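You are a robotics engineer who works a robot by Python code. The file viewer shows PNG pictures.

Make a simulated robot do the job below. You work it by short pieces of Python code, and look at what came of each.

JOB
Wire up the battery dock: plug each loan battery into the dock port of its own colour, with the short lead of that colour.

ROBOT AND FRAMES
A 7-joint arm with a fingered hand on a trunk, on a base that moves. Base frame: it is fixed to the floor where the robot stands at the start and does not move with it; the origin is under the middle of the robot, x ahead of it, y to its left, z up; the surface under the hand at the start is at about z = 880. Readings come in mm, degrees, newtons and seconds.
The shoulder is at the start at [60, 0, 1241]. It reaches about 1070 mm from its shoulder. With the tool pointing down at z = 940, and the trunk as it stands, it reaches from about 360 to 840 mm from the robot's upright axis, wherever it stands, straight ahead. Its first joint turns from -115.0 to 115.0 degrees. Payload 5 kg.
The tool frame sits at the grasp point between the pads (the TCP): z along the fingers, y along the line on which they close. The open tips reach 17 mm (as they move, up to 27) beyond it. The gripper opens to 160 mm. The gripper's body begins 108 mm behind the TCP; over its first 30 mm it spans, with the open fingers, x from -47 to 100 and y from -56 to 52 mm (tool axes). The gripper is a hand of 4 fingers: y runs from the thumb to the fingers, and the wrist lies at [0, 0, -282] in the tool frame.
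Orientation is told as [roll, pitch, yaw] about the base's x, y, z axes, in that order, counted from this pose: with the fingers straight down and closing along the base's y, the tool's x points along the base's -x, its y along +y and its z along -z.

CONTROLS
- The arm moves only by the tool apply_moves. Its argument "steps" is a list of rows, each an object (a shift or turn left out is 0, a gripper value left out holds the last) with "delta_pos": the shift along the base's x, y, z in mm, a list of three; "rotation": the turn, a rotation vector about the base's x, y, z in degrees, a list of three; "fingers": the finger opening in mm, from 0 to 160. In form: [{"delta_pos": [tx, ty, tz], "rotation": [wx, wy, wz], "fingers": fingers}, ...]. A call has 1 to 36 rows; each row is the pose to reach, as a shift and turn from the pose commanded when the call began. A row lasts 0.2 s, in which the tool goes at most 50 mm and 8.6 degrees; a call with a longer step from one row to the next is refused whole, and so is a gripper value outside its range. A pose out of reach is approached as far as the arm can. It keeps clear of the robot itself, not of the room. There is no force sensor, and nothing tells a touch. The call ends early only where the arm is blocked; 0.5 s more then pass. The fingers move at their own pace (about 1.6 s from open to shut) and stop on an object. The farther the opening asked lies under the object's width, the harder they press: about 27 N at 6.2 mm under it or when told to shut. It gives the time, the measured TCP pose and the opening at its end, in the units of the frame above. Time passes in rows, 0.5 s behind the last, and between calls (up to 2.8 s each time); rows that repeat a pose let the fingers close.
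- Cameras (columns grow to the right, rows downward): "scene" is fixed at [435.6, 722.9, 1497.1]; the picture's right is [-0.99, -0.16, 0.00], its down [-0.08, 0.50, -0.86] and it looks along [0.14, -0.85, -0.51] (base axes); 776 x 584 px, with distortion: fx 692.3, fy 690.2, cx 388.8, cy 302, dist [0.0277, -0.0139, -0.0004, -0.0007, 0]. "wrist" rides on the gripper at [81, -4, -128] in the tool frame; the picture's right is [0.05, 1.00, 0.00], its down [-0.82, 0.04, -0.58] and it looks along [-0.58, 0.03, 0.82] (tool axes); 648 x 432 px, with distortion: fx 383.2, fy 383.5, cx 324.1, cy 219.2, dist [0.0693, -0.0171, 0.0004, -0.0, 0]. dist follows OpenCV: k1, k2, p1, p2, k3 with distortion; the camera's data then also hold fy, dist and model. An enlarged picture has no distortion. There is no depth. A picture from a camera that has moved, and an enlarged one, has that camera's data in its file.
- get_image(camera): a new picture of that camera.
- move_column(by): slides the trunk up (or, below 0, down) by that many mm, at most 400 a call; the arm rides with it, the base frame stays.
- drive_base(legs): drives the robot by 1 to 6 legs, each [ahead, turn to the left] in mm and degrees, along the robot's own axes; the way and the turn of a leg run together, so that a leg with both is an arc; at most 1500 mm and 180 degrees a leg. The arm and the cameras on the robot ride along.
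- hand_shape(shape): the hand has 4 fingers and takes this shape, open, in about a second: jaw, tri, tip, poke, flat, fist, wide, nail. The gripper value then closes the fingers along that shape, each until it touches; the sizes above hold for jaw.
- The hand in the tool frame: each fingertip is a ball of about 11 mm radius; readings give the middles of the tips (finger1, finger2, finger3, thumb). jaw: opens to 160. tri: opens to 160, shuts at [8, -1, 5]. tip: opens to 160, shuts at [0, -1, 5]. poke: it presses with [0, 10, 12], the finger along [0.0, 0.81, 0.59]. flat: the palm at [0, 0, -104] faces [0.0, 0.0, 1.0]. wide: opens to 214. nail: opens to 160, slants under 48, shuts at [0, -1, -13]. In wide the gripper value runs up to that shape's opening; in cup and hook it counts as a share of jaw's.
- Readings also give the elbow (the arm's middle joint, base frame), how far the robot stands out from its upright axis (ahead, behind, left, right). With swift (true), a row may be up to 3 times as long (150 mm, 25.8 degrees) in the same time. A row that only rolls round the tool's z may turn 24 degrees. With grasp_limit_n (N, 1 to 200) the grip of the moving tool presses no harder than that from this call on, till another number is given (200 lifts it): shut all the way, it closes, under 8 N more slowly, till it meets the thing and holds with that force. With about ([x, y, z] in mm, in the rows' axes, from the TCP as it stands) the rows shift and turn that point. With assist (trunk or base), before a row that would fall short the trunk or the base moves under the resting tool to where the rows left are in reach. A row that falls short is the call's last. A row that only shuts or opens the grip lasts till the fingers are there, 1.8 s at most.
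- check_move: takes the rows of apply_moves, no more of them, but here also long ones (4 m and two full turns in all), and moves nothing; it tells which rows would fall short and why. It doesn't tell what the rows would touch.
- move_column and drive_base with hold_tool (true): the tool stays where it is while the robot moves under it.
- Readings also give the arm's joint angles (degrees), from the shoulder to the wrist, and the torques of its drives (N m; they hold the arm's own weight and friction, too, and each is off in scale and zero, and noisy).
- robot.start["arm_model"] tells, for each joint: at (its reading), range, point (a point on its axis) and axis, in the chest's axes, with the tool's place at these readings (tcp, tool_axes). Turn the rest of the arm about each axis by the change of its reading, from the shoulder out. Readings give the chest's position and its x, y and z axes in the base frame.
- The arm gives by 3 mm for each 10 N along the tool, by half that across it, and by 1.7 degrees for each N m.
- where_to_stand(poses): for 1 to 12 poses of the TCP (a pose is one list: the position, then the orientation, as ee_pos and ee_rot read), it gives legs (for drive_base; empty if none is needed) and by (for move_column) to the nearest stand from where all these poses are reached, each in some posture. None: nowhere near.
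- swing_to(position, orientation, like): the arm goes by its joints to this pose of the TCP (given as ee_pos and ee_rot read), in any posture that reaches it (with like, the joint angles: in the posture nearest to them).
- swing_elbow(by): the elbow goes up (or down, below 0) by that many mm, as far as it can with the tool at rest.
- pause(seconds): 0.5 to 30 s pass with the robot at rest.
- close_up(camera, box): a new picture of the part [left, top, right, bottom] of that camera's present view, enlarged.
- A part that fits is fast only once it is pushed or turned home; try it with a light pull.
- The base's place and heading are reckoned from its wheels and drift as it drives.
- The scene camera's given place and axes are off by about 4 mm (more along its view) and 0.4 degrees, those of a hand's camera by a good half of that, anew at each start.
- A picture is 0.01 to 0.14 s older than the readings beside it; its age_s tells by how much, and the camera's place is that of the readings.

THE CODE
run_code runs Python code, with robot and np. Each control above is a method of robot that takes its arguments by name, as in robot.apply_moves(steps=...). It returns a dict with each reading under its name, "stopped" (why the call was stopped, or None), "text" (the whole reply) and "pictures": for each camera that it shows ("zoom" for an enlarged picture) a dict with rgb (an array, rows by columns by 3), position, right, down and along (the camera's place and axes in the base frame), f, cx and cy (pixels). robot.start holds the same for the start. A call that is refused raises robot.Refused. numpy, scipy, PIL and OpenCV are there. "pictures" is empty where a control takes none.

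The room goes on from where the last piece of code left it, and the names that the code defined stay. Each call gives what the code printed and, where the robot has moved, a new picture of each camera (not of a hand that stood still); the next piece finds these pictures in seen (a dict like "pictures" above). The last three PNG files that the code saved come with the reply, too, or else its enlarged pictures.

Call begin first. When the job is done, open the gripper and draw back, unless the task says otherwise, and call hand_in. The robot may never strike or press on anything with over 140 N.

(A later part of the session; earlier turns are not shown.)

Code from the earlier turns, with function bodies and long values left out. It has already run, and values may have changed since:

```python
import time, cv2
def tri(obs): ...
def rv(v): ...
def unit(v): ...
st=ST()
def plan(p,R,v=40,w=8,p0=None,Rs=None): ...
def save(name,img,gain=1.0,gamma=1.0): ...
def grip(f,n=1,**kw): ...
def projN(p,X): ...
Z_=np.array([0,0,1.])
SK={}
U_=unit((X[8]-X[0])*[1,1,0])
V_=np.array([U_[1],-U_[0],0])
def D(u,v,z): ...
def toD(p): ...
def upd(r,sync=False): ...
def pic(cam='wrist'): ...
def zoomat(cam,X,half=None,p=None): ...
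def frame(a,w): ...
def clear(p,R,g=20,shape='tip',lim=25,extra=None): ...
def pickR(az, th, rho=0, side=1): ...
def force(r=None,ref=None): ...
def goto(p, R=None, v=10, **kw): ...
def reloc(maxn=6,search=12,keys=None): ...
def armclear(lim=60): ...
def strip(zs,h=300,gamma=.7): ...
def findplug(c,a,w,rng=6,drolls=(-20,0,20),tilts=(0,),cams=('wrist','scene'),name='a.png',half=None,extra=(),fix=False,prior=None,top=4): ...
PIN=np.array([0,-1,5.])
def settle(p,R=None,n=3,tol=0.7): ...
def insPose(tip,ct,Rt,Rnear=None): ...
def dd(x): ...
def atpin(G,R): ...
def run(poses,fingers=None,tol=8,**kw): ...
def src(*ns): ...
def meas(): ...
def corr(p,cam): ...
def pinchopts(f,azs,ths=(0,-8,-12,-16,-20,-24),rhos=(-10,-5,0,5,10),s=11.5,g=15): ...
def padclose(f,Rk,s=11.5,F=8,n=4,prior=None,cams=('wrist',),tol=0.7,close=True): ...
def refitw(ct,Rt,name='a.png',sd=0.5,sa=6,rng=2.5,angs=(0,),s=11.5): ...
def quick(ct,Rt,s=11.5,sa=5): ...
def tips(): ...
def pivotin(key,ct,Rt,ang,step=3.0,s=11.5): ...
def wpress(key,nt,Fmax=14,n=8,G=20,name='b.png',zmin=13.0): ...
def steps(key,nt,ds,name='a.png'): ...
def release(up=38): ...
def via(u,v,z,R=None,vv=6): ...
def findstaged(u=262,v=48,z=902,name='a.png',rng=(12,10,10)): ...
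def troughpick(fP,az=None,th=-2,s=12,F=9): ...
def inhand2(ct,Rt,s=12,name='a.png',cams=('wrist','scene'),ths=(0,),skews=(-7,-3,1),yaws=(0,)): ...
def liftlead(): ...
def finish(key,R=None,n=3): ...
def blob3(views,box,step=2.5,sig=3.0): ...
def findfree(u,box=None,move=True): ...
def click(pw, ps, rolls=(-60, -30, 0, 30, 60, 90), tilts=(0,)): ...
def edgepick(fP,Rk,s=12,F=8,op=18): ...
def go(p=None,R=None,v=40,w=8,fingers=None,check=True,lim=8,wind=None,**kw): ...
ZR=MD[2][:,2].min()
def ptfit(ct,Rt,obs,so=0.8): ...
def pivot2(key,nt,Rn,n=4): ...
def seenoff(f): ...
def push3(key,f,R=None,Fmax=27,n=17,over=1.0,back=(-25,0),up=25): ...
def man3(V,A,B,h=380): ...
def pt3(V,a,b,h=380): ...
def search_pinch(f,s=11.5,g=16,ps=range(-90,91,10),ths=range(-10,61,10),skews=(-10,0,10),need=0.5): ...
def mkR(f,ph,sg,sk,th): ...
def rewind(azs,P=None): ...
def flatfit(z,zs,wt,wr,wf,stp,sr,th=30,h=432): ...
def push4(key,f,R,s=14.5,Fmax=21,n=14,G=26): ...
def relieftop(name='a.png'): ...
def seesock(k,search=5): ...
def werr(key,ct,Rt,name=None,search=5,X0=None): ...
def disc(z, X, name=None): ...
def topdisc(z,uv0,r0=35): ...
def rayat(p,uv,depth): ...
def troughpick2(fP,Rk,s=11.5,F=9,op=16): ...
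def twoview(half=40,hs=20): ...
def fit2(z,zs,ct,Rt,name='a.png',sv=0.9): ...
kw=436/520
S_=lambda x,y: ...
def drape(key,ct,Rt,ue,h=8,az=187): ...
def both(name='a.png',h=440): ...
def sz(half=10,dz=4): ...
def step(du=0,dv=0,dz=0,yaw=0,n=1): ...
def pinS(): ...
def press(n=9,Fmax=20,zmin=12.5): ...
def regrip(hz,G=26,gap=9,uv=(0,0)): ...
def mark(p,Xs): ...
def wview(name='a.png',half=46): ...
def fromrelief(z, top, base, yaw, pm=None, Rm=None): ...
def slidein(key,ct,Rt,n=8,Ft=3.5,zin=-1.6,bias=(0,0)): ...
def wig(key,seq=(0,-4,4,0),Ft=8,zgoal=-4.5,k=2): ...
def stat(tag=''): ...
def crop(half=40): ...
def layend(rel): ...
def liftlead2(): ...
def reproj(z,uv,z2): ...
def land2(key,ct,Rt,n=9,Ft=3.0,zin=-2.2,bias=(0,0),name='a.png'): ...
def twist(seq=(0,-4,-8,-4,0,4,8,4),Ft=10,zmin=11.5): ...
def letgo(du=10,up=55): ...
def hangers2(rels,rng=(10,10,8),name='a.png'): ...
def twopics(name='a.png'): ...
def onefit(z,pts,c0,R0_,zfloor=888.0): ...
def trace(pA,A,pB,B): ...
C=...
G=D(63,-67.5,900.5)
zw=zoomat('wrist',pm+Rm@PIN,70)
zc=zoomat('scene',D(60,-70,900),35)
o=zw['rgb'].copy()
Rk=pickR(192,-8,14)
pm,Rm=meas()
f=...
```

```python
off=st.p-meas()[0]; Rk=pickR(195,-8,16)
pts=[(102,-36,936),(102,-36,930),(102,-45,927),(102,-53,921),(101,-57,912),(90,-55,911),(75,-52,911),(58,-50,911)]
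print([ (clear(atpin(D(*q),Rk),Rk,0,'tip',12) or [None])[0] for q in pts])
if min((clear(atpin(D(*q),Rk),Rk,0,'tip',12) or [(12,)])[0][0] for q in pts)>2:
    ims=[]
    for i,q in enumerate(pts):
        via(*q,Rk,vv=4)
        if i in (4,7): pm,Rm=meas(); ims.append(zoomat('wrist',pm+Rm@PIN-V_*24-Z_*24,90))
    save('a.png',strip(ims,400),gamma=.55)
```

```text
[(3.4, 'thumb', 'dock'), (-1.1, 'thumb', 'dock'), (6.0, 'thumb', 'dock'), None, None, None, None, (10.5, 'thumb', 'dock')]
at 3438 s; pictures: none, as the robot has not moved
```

```python
pts=[(102,-42,936),(102,-42,930),(102,-49,927.5),(102,-55,921),(101,-58,913),(90,-56,911),(75,-53,911),(58,-51,911)]
m=min((clear(atpin(D(*q),Rk),Rk,0,'tip',12) or [(12,)])[0][0] for q in pts); print(m)
if m>2:
    ims=[]
    for i,q in enumerate(pts):
        via(*q,Rk,vv=4)
        if i in (4,7): pm,Rm=meas(); ims.append(zoomat('wrist',pm+Rm@PIN-V_*24-Z_*24,90))
    save('a.png',strip(ims,400),gamma=.55)
```

```text
4.1
at 3447 s; pictures: scene, wrist, a.png
```

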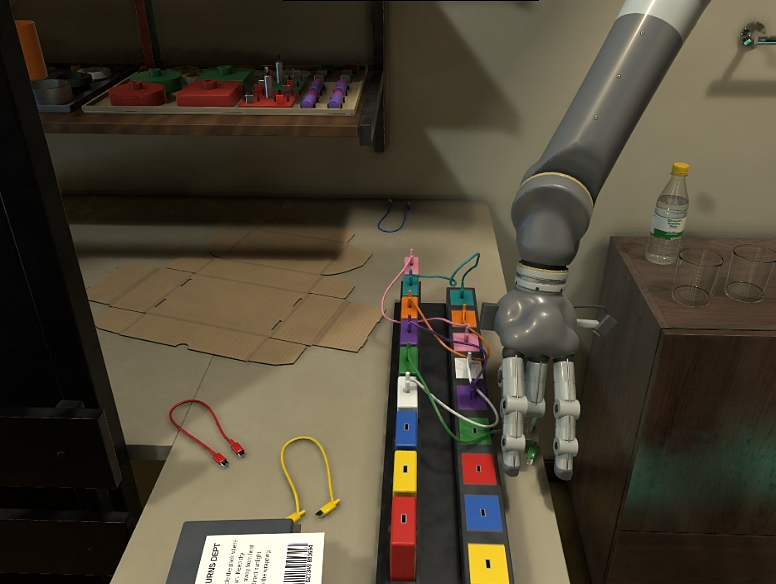

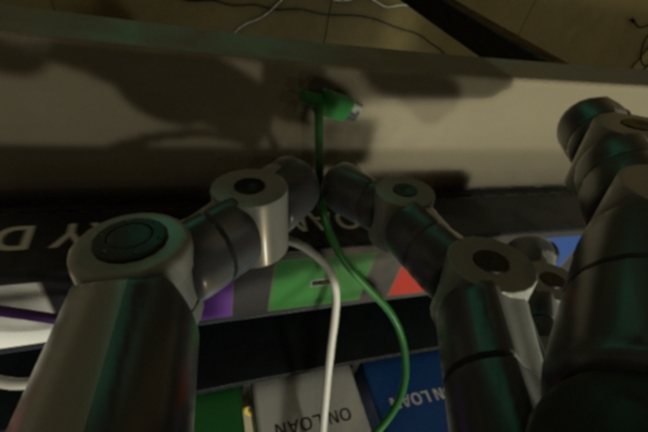

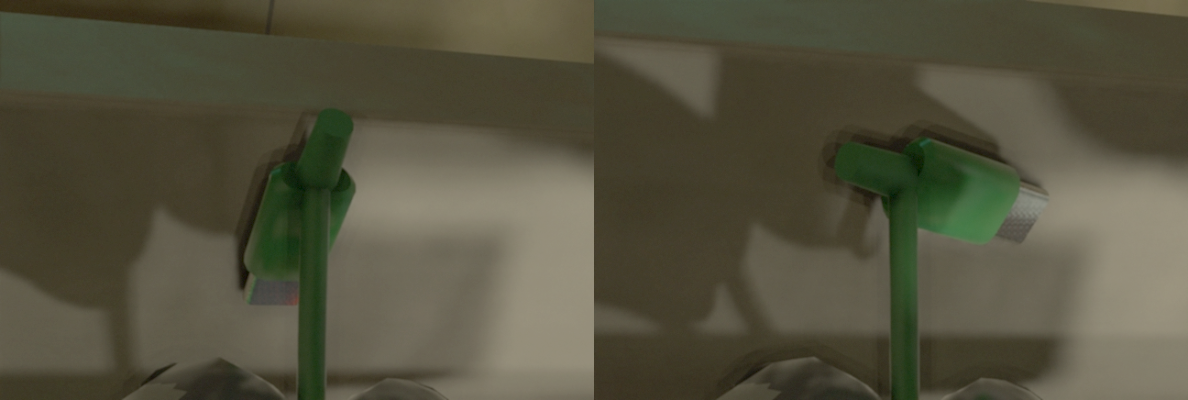

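```python
for q in [(62,-52,920),(72,-52,930),(76,-54,938)]: via(*q,Rk,vv=4)
Rk=pickR(195,-8,10)
for q in [(68,-72,930),(60,-82,915),(58,-86,904)]: via(*q,Rk,vv=4)
upd(robot.pause(seconds=1)); armclear(20)
pm,Rm=meas(); f=findplug(pm+Rm@PIN+U_*0+V_*-26-Z_*41,-Z_,U_,rng=(10,10,8),drolls=(-60,-30,0,30,60,90),tilts=(0,),name='a.png',fix=True,top=5)
```

```text
clear [(11.7, 'thumb', 'table'), (15.3, 'finger', 'table')] elbow [ -50.7  -276.52 1544.8 ]
plug c [  59.26 -112.31  864.02] a [-0.   -0.01 -1.  ] w [ 0.8  -0.59  0.01] score 0.72 offs [ 0.1  -0.13  0.15]
at 3457 s; pictures: scene, wrist, a.png
```

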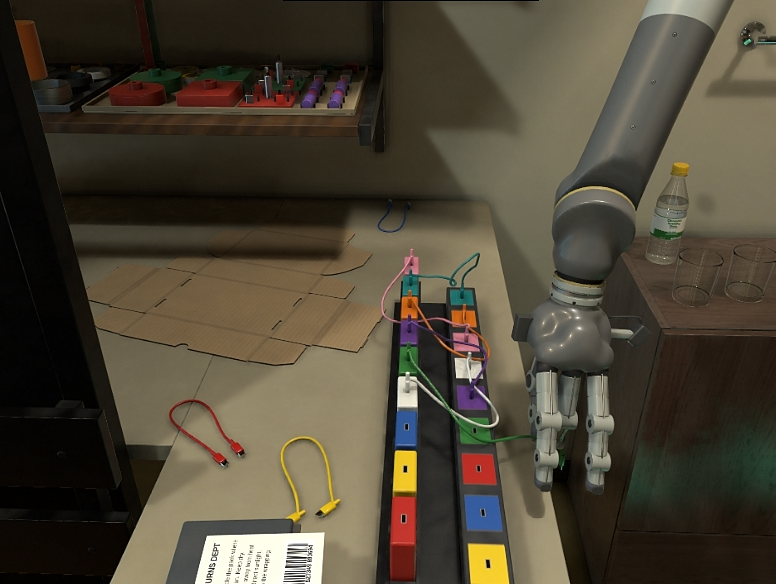

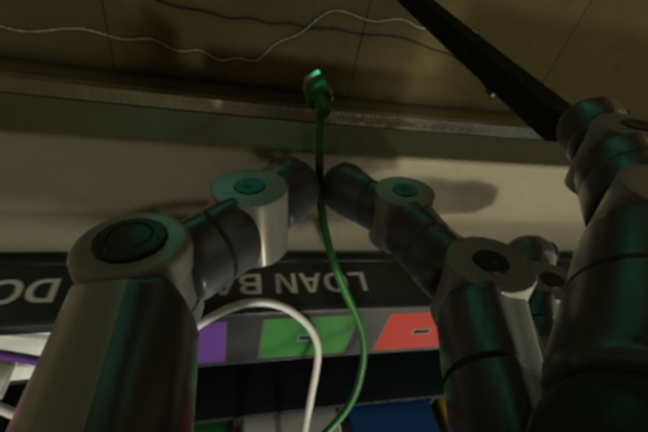

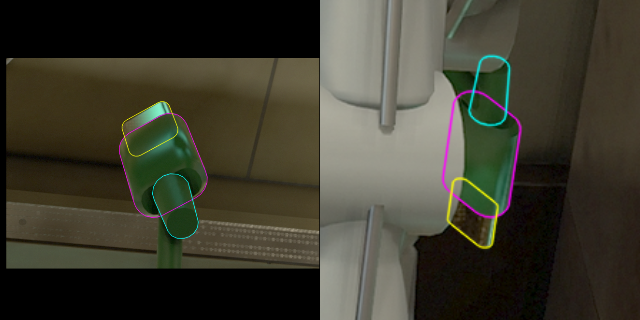

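```python
Rk=pickR(195,-8,8); print(clear(atpin(D(55,-90,896),Rk),Rk,13,'tip',12)); via(55,-90,897,Rk,vv=3); grip(14,2); upd(robot.pause(seconds=0.7))
run(plan(st.p+Z_*45,st.R,v=8)); go(D(40,-135,1000),pickR(187,-12,0),v=14,w=4); upd(robot.pause(seconds=1))
fP=findplug(D(58,-102,850),-Z_,U_,rng=(12,12,12),drolls=(-60,-30,0,30,60,90),tilts=(0,),name='a.png',fix=True,top=5); st.keep=st.V[:2]
```

```text
[(1.3, 'thumb', 'table'), (6.4, 'finger', 'table')]
plug c [  45.95 -105.44  844.52] a [ 0.    0.01 -1.  ] w [ 0.02 -1.   -0.01] score 0.61 offs [ 0.05 -0.09  0.02]
at 3464 s; pictures: scene, wrist, a.png
```

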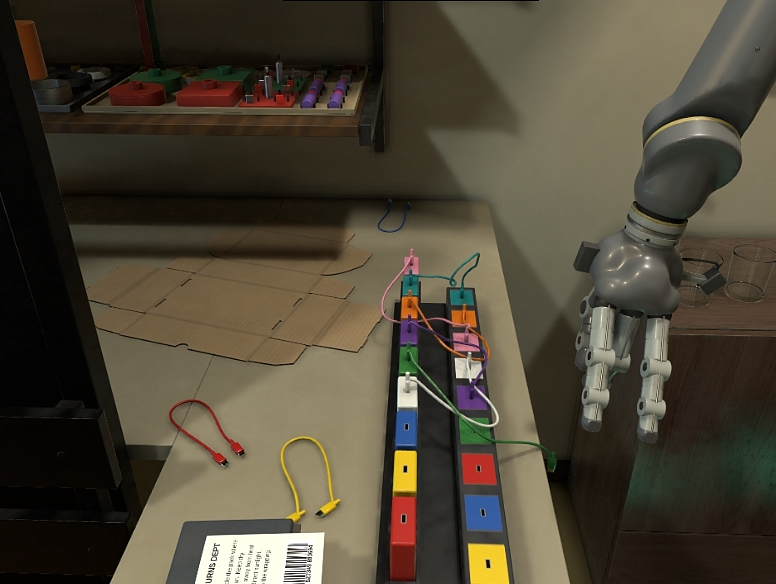

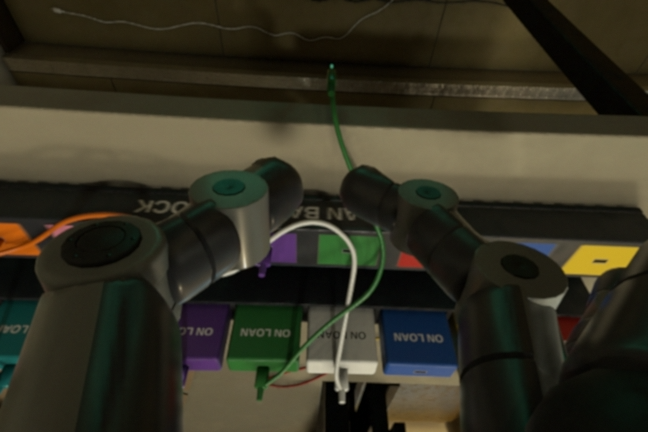

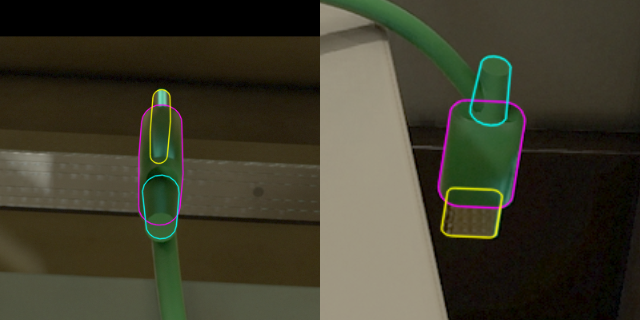

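```python
pinchopts(fP,(-5,0,4,7,10,14),ths=(0,4,8,12,16),rhos=(0,4,8,12),s=12)
for Rk in (pickR(5,8,8),pickR(3,8,4),pickR(0,8,4),pickR(0,10,0)):
    G=fP['c']-12*fP['R'][:,2]; print(clear(atpin(G,Rk),Rk,15,'tip',15),clear(atpin(G,Rk),Rk,3,'tip',15))
print(st.last['joint angles'])
```

```text
[(3.4, 7, 0, 12, 89, ['thumb']), (3.4, 10, 0, 12, 86, ['finger']), (1.1, 14, 0, 12, 82, ['finger']), (1.0, 4, 0, 8, 88, ['outer'])]
[(5.1, 7, 4, 12, 89, ['thumb']), (4.6, 10, 4, 12, 86, ['finger']), (3.5, 4, 4, 12, 88, ['thumb']), (3.0, 4, 4, 8, 88, ['outer'])]
[(5.8, 10, 8, 12, 86, ['finger']), (5.1, 7, 8, 12, 89, ['thumb']), (5.0, 7, 8, 8, 89, ['outer']), (5.0, 10, 8, 8, 86, ['outer'])]
[(5.8, 10, 12, 8, 86, ['finger']), (5.8, 10, 12, 12, 86, ['finger']), (5.2, 7, 12, 8, 89, ['thumb']), (5.2, 7, 12, 12, 89, ['thumb'])]
[(5.7, 10, 16, 8, 86, ['finger']), (5.7, 10, 16, 12, 86, ['finger']), (5.3, 7, 16, 8, 89, ['thumb']), (5.3, 7, 16, 12, 89, ['thumb'])]
[(4.5, 'thumb', 'table'), (5.0, 'outer', 'table'), (7.5, 'finger', 'table')] [(4.7, 'thumb', 'table'), (5.0, 'outer', 'table'), (7.3, 'finger', 'table')]
[(-3.6, 'outer', 'table'), (3.8, 'thumb', 'table'), (8.2, 'finger', 'table')] [(-3.6, 'outer', 'table'), (4.3, 'thumb', 'table'), (7.7, 'finger', 'table')]
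[(-1.7, 'outer', 'table'), (2.9, 'thumb', 'table'), (9.1, 'finger', 'table')] [(-1.7, 'outer', 'table'), (3.6, 'thumb', 'table'), (8.4, 'finger', 'table')]
[(-3.7, 'outer', 'table'), (2.9, 'thumb', 'table'), (9.1, 'finger', 'table')] [(-3.7, 'outer', 'table'), (3.7, 'thumb', 'table'), (8.3, 'finger', 'table')]
[9.9, 23.6, 7.3, 137.9, -11.4, 7.9, -91.1]
at 3464 s; pictures: none, as the robot has not moved
```

```python
go(D(40,-110,1120),pickR(187,0,0),v=20); go(D(40,-100,1130),pickR(97,0,0),v=20); go(D(40,-110,1120),pickR(9,6,6),v=20); print(st.last['joint angles']); reloc()
ct,Rt=edgepick(fP,pickR(9,10,9),s=11.8,F=10,op=15); print(ct,Rt,st.last['joint angles'])
```

```text
[-20.9, 11.9, -20.4, 127.6, -12.5, 40.1, 75.6]
reloc: too few []
[(5.8, 'thumb', 'table'), (6.2, 'finger', 'table'), (7.8, 'outer', 'table')]
refit c [  45.99 -105.56  844.64] as seen now [  45.4  -106.03  844.79] a [ 0.  0. -1.] w [ 0.04 -1.   -0.  ] score 0.65
refit c [  45.94 -105.6   844.73] as seen now [  46.12 -105.36  844.65] a [ 0.  0. -1.] w [ 0.04 -1.   -0.  ] score 0.70
  pinch error (tool) [11.23  2.41  1.43]
refit c [  45.92 -105.61  844.65] as seen now [  45.95 -105.22  844.44] a [ 0. -0. -1.] w [ 0.04 -1.    0.  ] score 0.68
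  pinch error (tool) [ 0.06 -0.3   0.55]
gap 3.0 [[29.5, 110.6, -4.5], [-1.1, 10.6, 6.5], [-29.8, 106.3, -0.8], [-0.2, -12.7, 3.7]]
[-1.96 -2.12 17.04] [[-0.98  0.09 -0.17]
 [-0.07 -0.99 -0.16]
 [-0.18 -0.14  0.97]] [-17.0, 47.2, -12.2, 128.8, 4.9, -6.0, 89.9]
at 3481 s; pictures: scene, wrist, b.png
```

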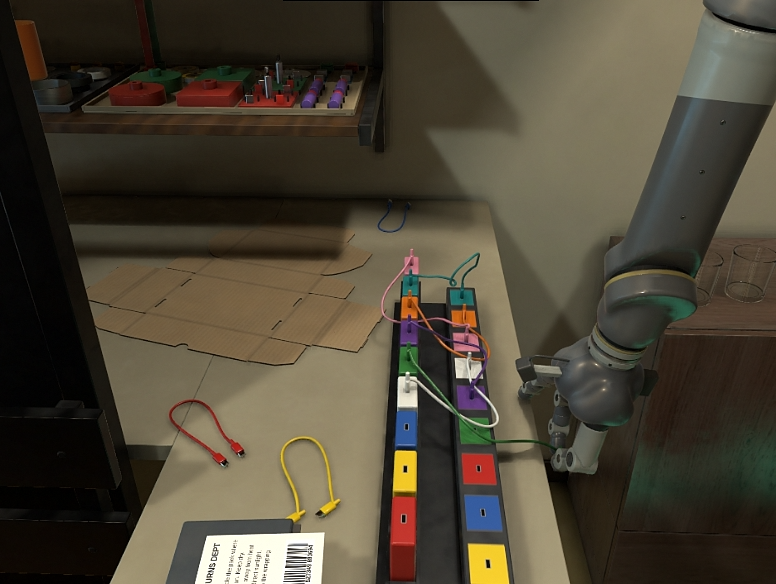

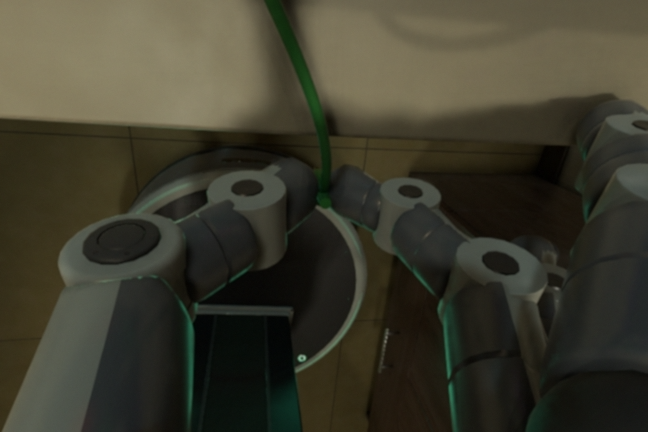

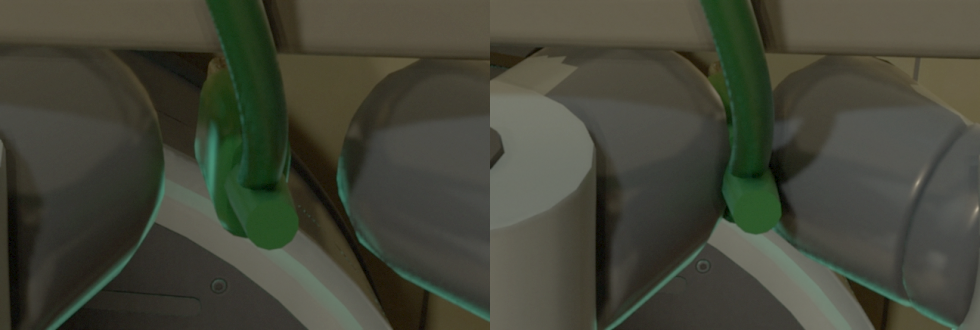

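```python
ct0,Rt0=ct.copy(),Rt.copy(); off=st.p-meas()[0]
via(47,-110,915,vv=8); via(60,-100,970,vv=10); via(100,-80,1040,pickR(345,4,4),vv=10); via(110,-70,1050,pickR(305,0,0),vv=10); upd(robot.pause(seconds=1)); print(st.last['finger_gap'],st.last['joint angles']); armclear(); z,zs=twopics()
```

```text
3.0 [-32.9, 29.2, -30.1, 116.8, 10.0, 46.2, 123.6]
clear [] elbow [ 169.83 -341.98 1615.3 ]
at 3491 s; pictures: scene, wrist, a.png
```

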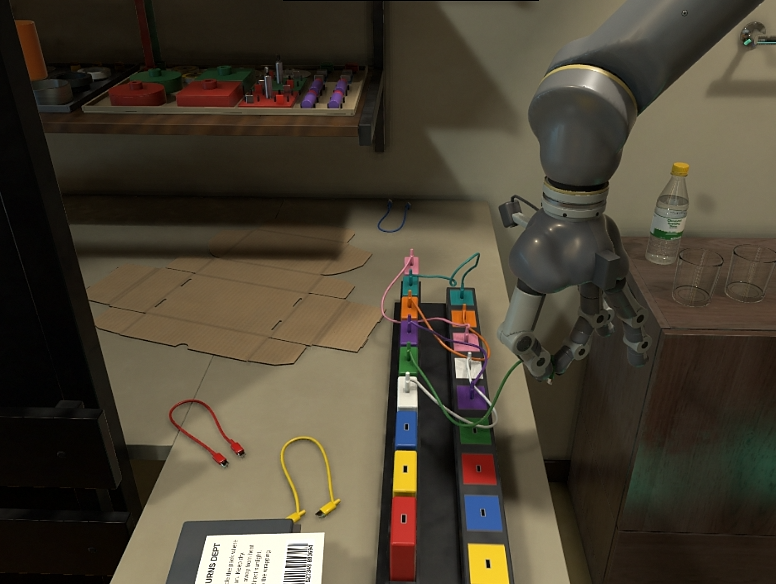

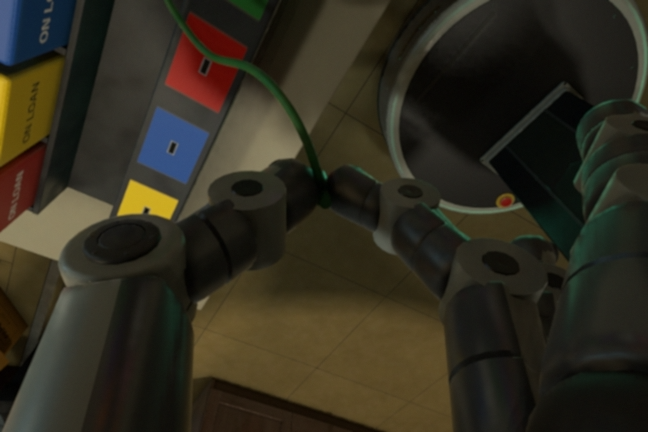

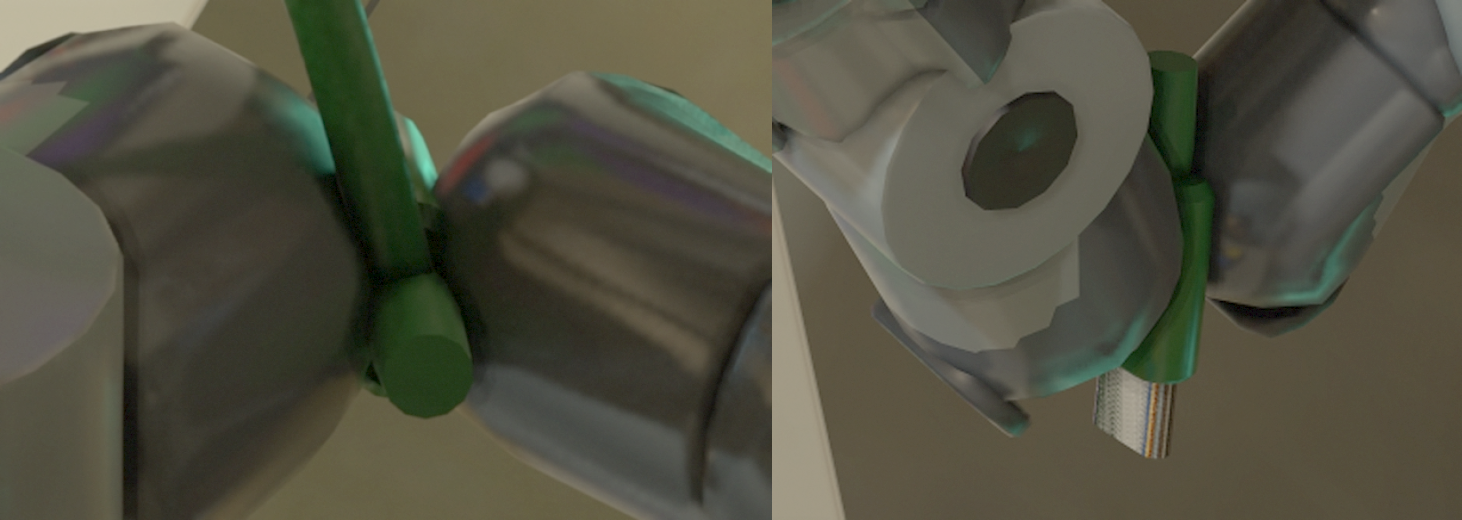

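```python
obs=[(z,np.array([0,0,ZR]),np.array([427,376])*kw),(zs,np.array([0,0,ZR]),S_(1175,61)),(zs,np.array([0,0,7.1]),S_(1132,437))]
c1,R1=ptfit(ct0,frame(Rt0[:,2],np.array([1.,0,0])),obs,so=0.5); c2,R2=fit2(z,zs,c1,R1,sv=0.6); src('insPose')
```

```text
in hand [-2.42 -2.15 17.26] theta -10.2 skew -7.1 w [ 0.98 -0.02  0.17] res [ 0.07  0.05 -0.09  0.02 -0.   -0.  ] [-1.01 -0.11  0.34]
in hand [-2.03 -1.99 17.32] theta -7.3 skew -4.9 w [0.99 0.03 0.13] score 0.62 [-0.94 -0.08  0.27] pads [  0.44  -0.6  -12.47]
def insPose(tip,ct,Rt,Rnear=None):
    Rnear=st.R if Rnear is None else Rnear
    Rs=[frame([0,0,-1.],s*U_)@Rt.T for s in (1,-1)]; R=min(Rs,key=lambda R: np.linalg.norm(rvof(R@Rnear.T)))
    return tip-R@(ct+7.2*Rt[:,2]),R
at 3491 s; pictures: a.png
```

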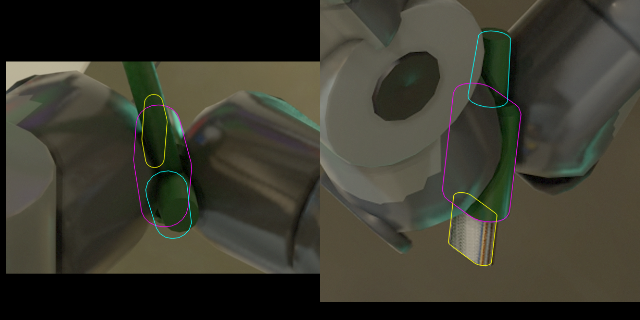

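```python
ct=(2*c1+c2)/3; a=unit(3*R1[:,2]+R2[:,2]); Rt=frame(a,np.array([1,0.02,0])); key='Pgreen'
for dl in (0,2,3.5):
    pI,RI=insPose(SK[key],ct,Rt,pickR(277,0,0)); Q=rv(U_*dl); 
    for sg in (1,-1):
        Q=rv(U_*dl*sg); R_=Q@RI; p_=SK[key]-R_@(ct+7.2*Rt[:,2]); print(dl*sg,dd(R_[:,1]).round(2),dd(R_[:,2]).round(2),clear(p_-Z_*5,R_,3,'tip',15),clear(p_-Z_*5,R_,13,'tip',8))
zw=zoomat('scene',D(70,0,945),70); save('a.png',zw['rgb'],gamma=.7)
```

```text
0 [-0.   -0.99  0.11] [-0.16 -0.11 -0.98] [(-1.2, 'thumb', 'bats'), (2.3, 'thumb', 'dock'), (4.9, 'finger', 'dock'), (8.7, 'thumb', 'plBwhite')] [(-4.9, 'thumb', 'bats'), (1.7, 'thumb', 'dock'), (5.0, 'thumb', 'plBwhite'), (5.5, 'finger', 'dock')]
0 [-0.   -0.99  0.11] [-0.16 -0.11 -0.98] [(-1.2, 'thumb', 'bats'), (2.3, 'thumb', 'dock'), (4.9, 'finger', 'dock'), (8.7, 'thumb', 'plBwhite')] [(-4.9, 'thumb', 'bats'), (1.7, 'thumb', 'dock'), (5.0, 'thumb', 'plBwhite'), (5.5, 'finger', 'dock')]
2 [-0.   -0.99  0.15] [-0.16 -0.15 -0.98] [(-4.1, 'thumb', 'bats'), (1.8, 'thumb', 'dock'), (5.3, 'finger', 'dock'), (6.4, 'thumb', 'plBwhite')] [(-7.9, 'thumb', 'bats'), (1.1, 'thumb', 'dock'), (2.7, 'thumb', 'plBwhite'), (6.0, 'finger', 'dock')]
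-2 [-0.   -1.    0.08] [-0.16 -0.08 -0.98] [(1.8, 'thumb', 'bats'), (2.7, 'thumb', 'dock'), (4.5, 'finger', 'dock'), (11.2, 'thumb', 'plBwhite')] [(-1.7, 'thumb', 'bats'), (2.3, 'thumb', 'dock'), (4.8, 'finger', 'dock'), (7.4, 'thumb', 'plBwhite')]
3.5 [-0.   -0.98  0.17] [-0.16 -0.17 -0.97] [(-6.1, 'thumb', 'bats'), (1.5, 'thumb', 'dock'), (4.6, 'thumb', 'plBwhite'), (5.6, 'finger', 'dock')] [(-9.9, 'thumb', 'bats'), (0.6, 'thumb', 'dock'), (1.0, 'thumb', 'plBwhite'), (6.5, 'finger', 'dock')]
-3.5 [-0.   -1.    0.05] [-0.16 -0.05 -0.99] [(3.0, 'thumb', 'dock'), (4.1, 'finger', 'dock'), (4.1, 'thumb', 'bats'), (13.0, 'thumb', 'plBwhite')] [(0.7, 'thumb', 'bats'), (2.8, 'thumb', 'dock'), (4.4, 'finger', 'dock')]
at 3491 s; pictures: a.png
```

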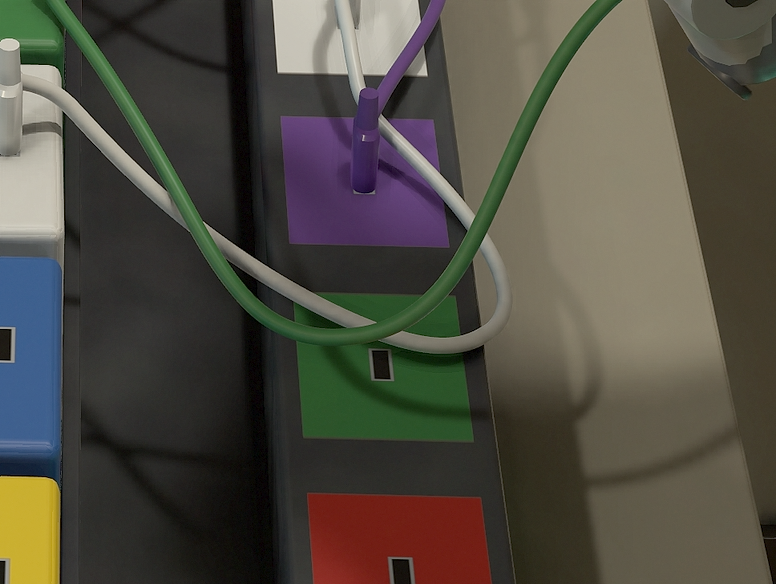

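```python
pI,RI=insPose(SK[key],ct,Rt,pickR(277,0,0)); RI=rv(U_*-3.2)@RI; st.RI=RI
def tipgo(u,v,z,R=None,vv=6,w=4):
    R=st.R if R is None else R; p=D(u,v,z)-R@(ct+7.2*Rt[:,2]); c=clear(p,R,3,'tip',2.0)
    if c: raise RuntimeError(str(c))
    run(plan(p+st.p-meas()[0],R,v=vv,w=w),tol=12)
tipgo(105,-50,1020,RI,vv=8); z1=zoomat('scene',D(60,10,965),90); tipgo(102,-10,990,vv=8); upd(robot.pause(seconds=.5)); z2=zoomat('scene',D(60,10,965),90); save('a.png',strip([z1,z2],450),gamma=.7); print(st.last['joint angles'])
```

```text
[-40.4, 46.0, -39.0, 102.0, 10.8, 54.2, 151.9]
at 3496 s; pictures: scene, wrist, a.png
```

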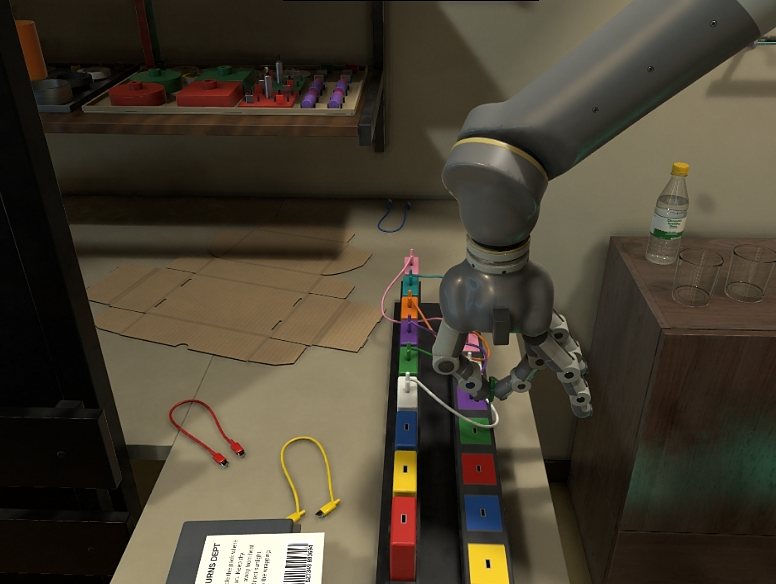

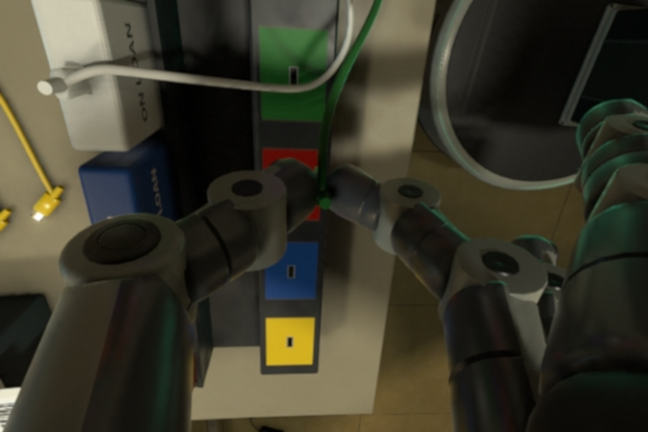

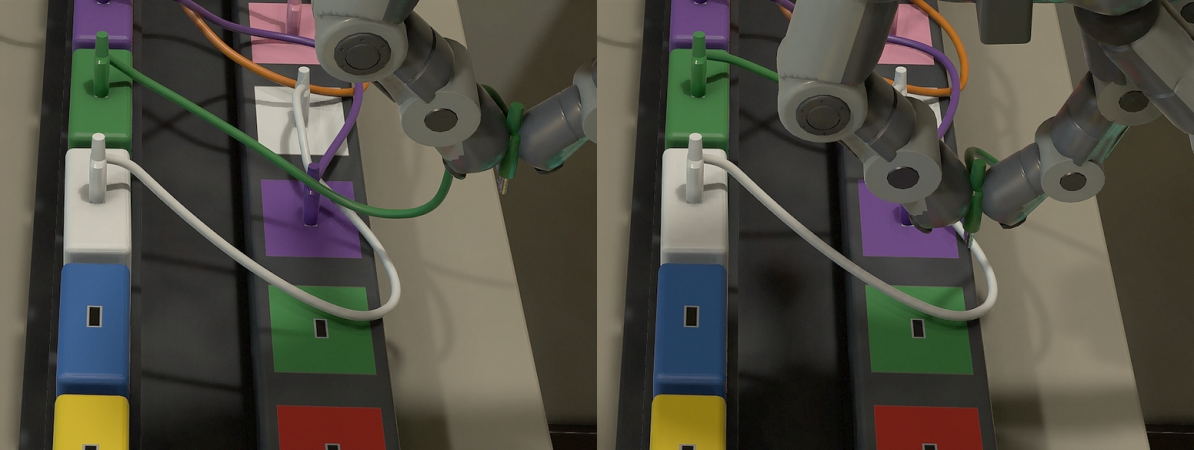

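```python
tipgo(102,0,960,vv=6); tipgo(100,0,929,vv=5); st.ref=st.last; z1=zoomat('scene',D(70,10,950),60); w1=pic('wrist'); tipgo(82,0,928.5,vv=3); z2=zoomat('scene',D(70,10,950),60); print(dd(force(ref=st.ref))); save('a.png',strip([z1,w1,z2],420),gamma=.7)
```

```text
[ 0.06 -0.22  0.61]
at 3501 s; pictures: scene, wrist, a.png
```

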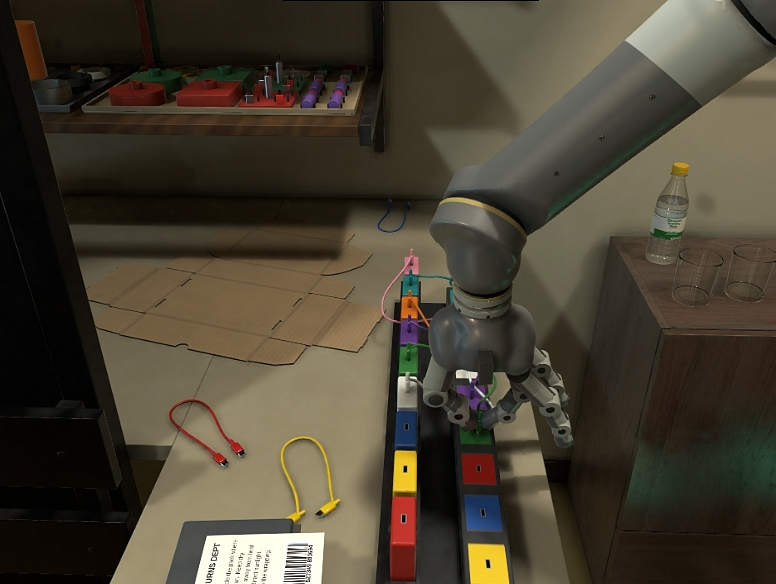

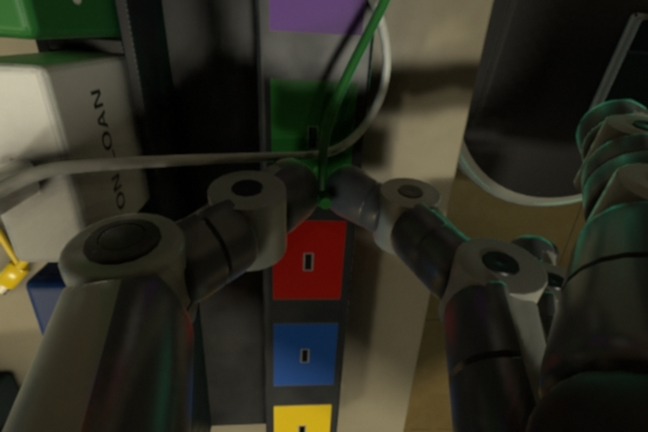

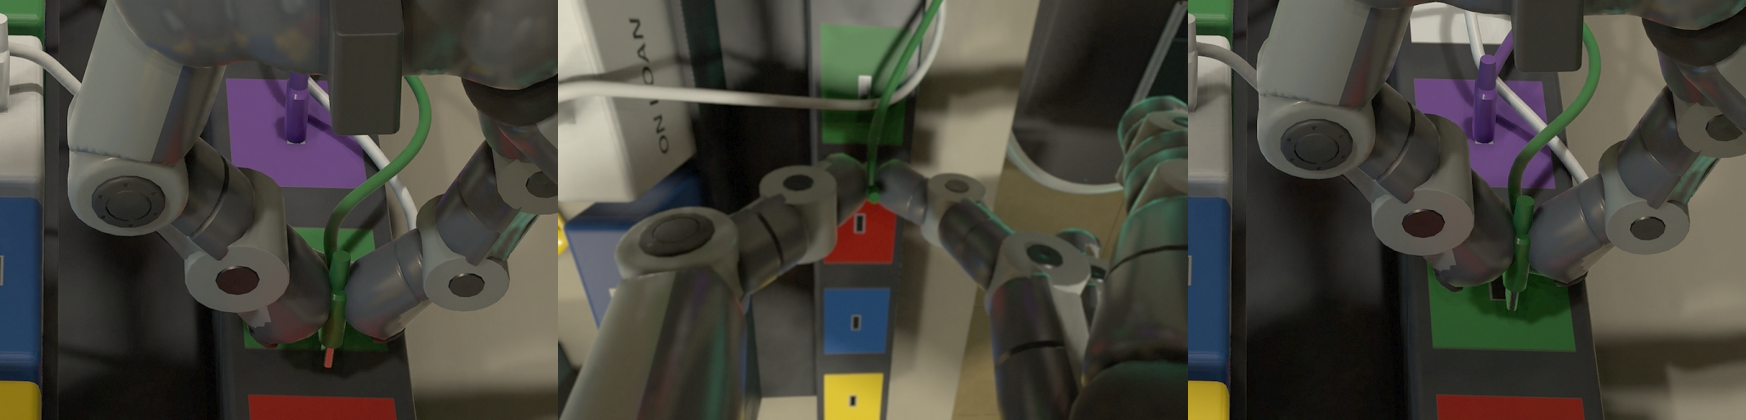

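```python
reloc(); print(dd(seesock('Pred',5)[0]-SK['Pred']),seesock('Pred',5)[1]); tipgo(74,0,928,vv=3); tipgo(66,0,927,vv=3); print(dd(force(ref=st.ref)))
st.nb={'Pred':np.zeros(3),'Pblue':np.zeros(3)}; e,s,X=werr(key,ct,Rt); print(dd(e),s); both()
```

```text
reloc ['Pgreen', 'Pred', 'Pblue'] [-0.7  -0.5   0.69  0.03  0.    0.12] res 0.5 ok True
[-0.45  0.04  0.  ] 5.276218414306641
[ 0.2   1.08 -1.35]
[1.88 0.07 6.29] 4.425972938537598
at 3503 s; pictures: scene, wrist, a.png
```

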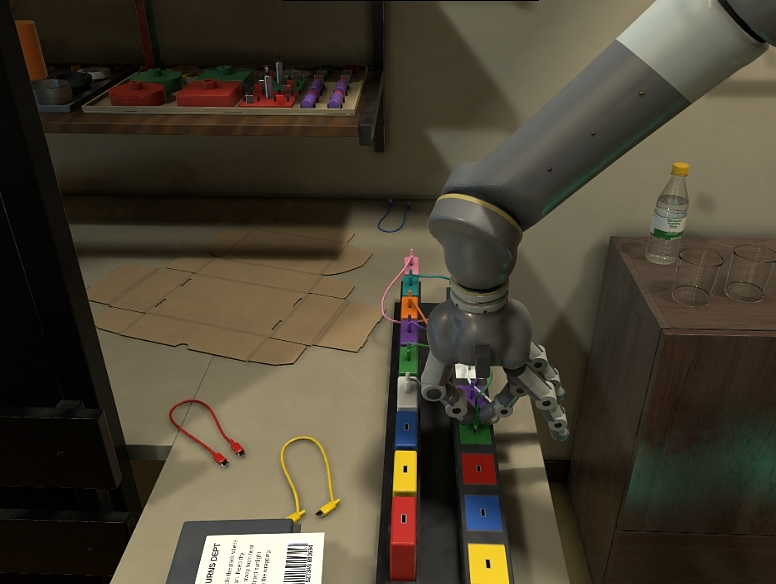

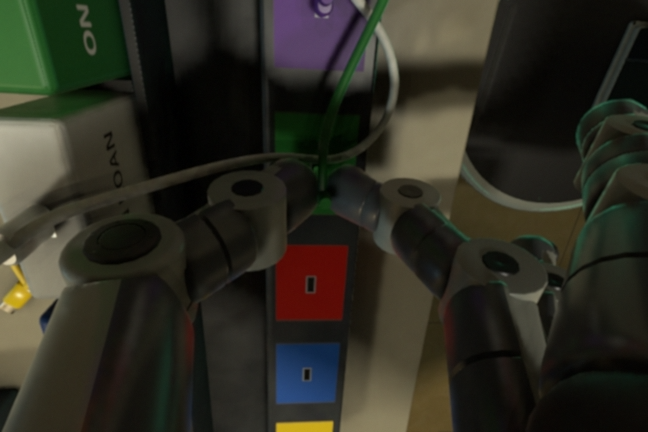

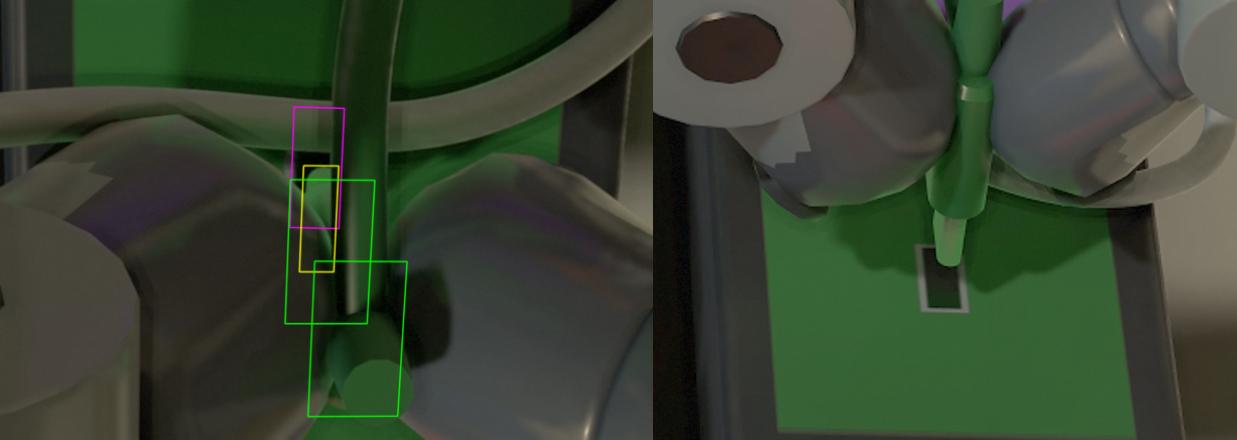

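```python
st.ref=st.last; ims=[]
step(-1.4,0,-2.2,n=2); ims.append(sz()); step(0,0,-1.8,n=2); ims.append(sz())
e,s,X=werr(key,ct,Rt); print(dd(e),s,dd(X-SK[key])); save('a.png',strip([dict(rgb=st.ov)]+[dict(rgb=i) for i in ims],520))
```

```text
tip-S [ 0.  -0.7  4. ] F [ 0.  -1.5  3.1] 3.0
  tip-S [-0.  -0.9  2.5] F [-0.1  0.   0.7] 3.0
[-0.68 -1.37  2.54] 4.8036274909973145 [0.64 0.5  0.  ]
at 3505 s; pictures: scene, wrist, a.png
```

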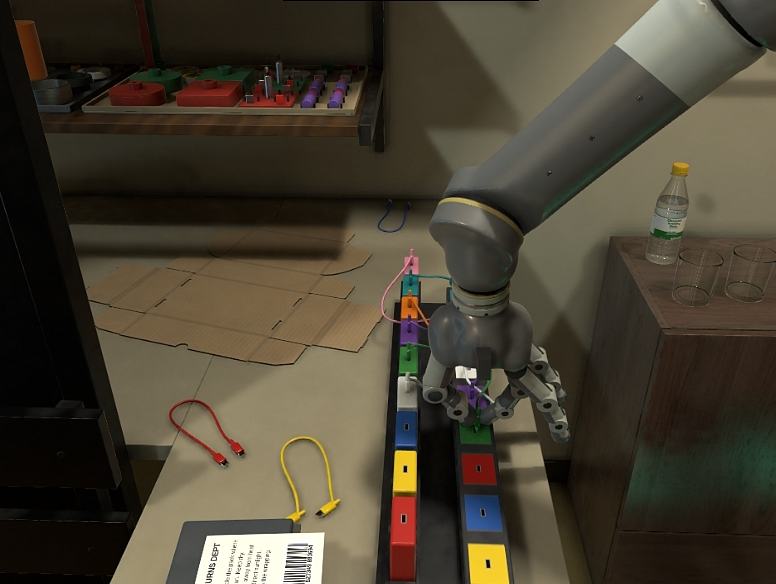

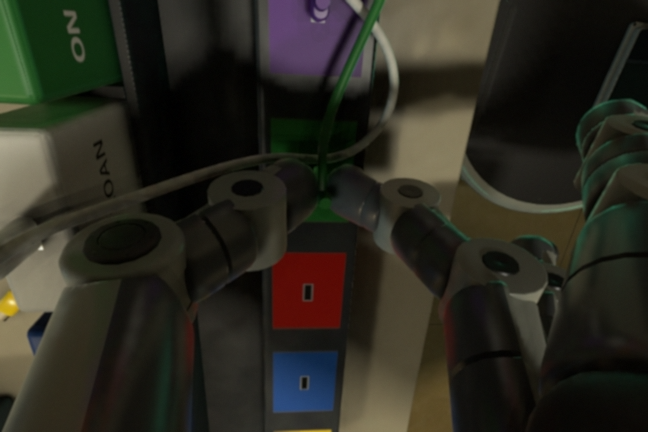

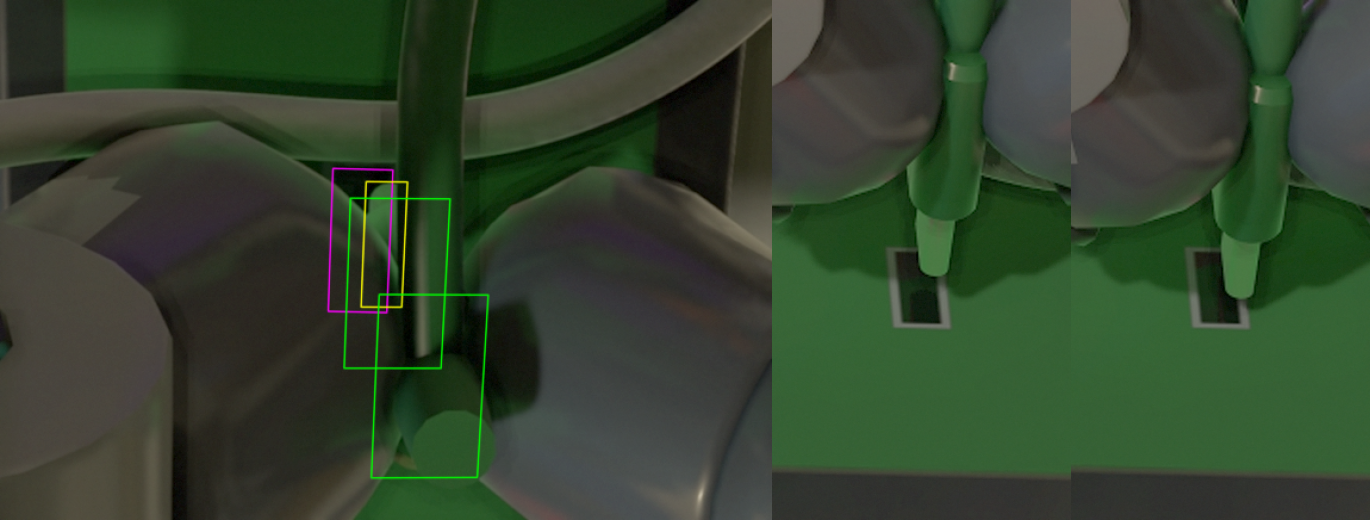

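```python
ims=[]
step(0.3,1.4,-0.6,n=2); ims.append(sz()); step(0,0,-1.0,n=2); ims.append(sz())
e,s,X=werr(key,ct,Rt); print(dd(e),s,dd(X-SK[key])); save('a.png',strip([dict(rgb=st.ov)]+[dict(rgb=i) for i in ims],520))
```

```text
tip-S [0.1 0.5 1.5] F [ 0.3 -1.3  1.9] 3.0
  tip-S [-0.3  0.9  0.5] F [-0.  -1.   1.2] 3.0
[0.44 0.62 0.47] 4.499092102050781 [-0.74  0.24  0.  ]
at 3506 s; pictures: scene, wrist, a.png
```

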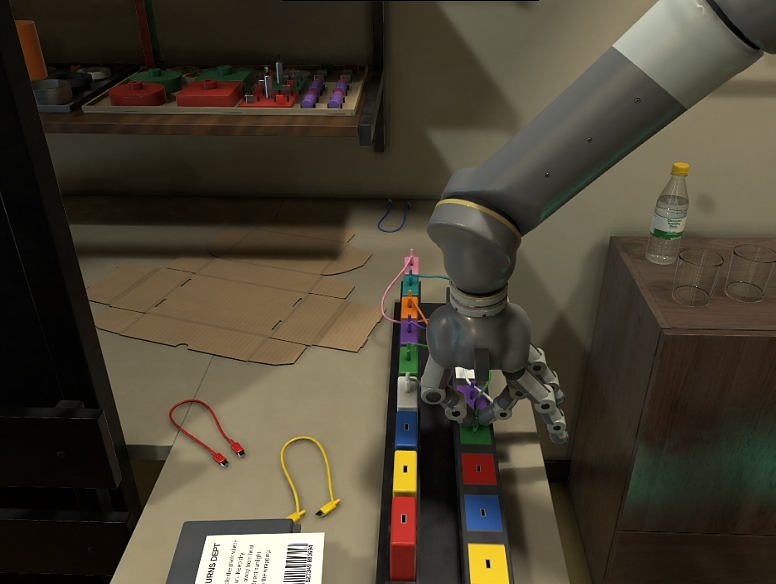

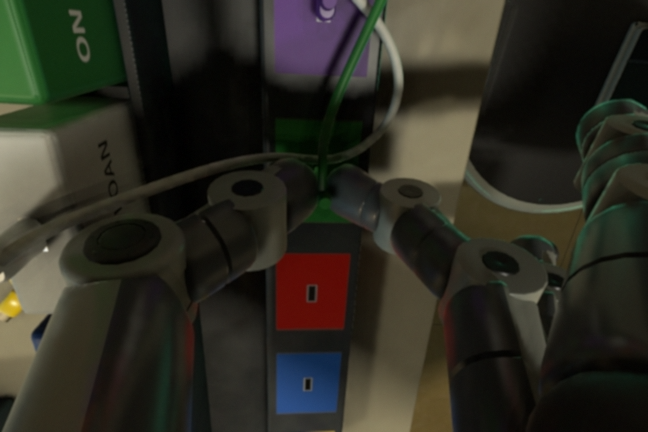

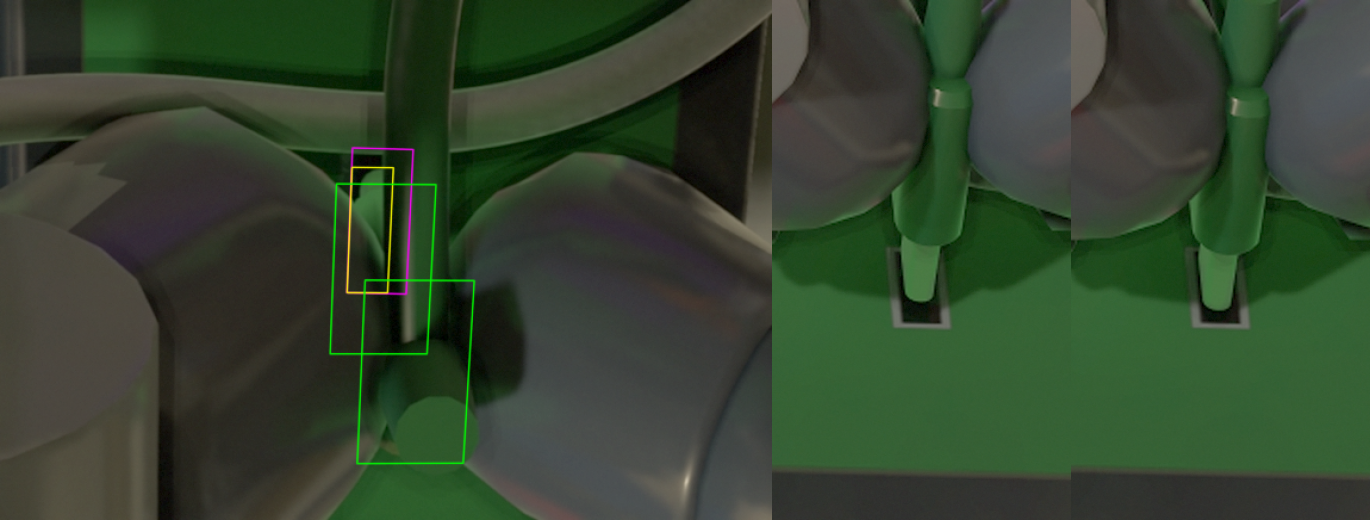

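```python
step(0,-0.3,-0.4); grip(0,1,grasp_limit_n=20); st.ref=st.last; ims=press(Fmax=14,zmin=13.8); save('a.png',np.hstack(ims))
```

```text
tip-S [-0.3  1.   0.5] F [-0.4 -0.4  0.3] 2.9
  pinch-S [-0.3  0.5 19.1] F [-0.2 -0.7  2.5] 2.4
  pinch-S [-0.6  1.2 17.9] F [-0.1 -1.3  4.9] 2.4
  pinch-S [-1.1  0.  17.9] F [ 0.  -1.7  7.5] 2.4
  pinch-S [-0.   1.4 16.2] F [-0.2 -2.   8. ] 2.4
  pinch-S [-0.3  1.9 15.6] F [-0.8 -0.5  7.1] 2.4
  pinch-S [-1.6  1.3 16.2] F [-0.3 -1.2  9.5] 2.4
  pinch-S [-1.6  1.  15.2] F [-0.2 -1.8 12.1] 2.5
  pinch-S [-0.5  1.9 13.3] F [-0.5 -0.1 12.4] 2.2
at 3510 s; pictures: scene, wrist, a.png
```

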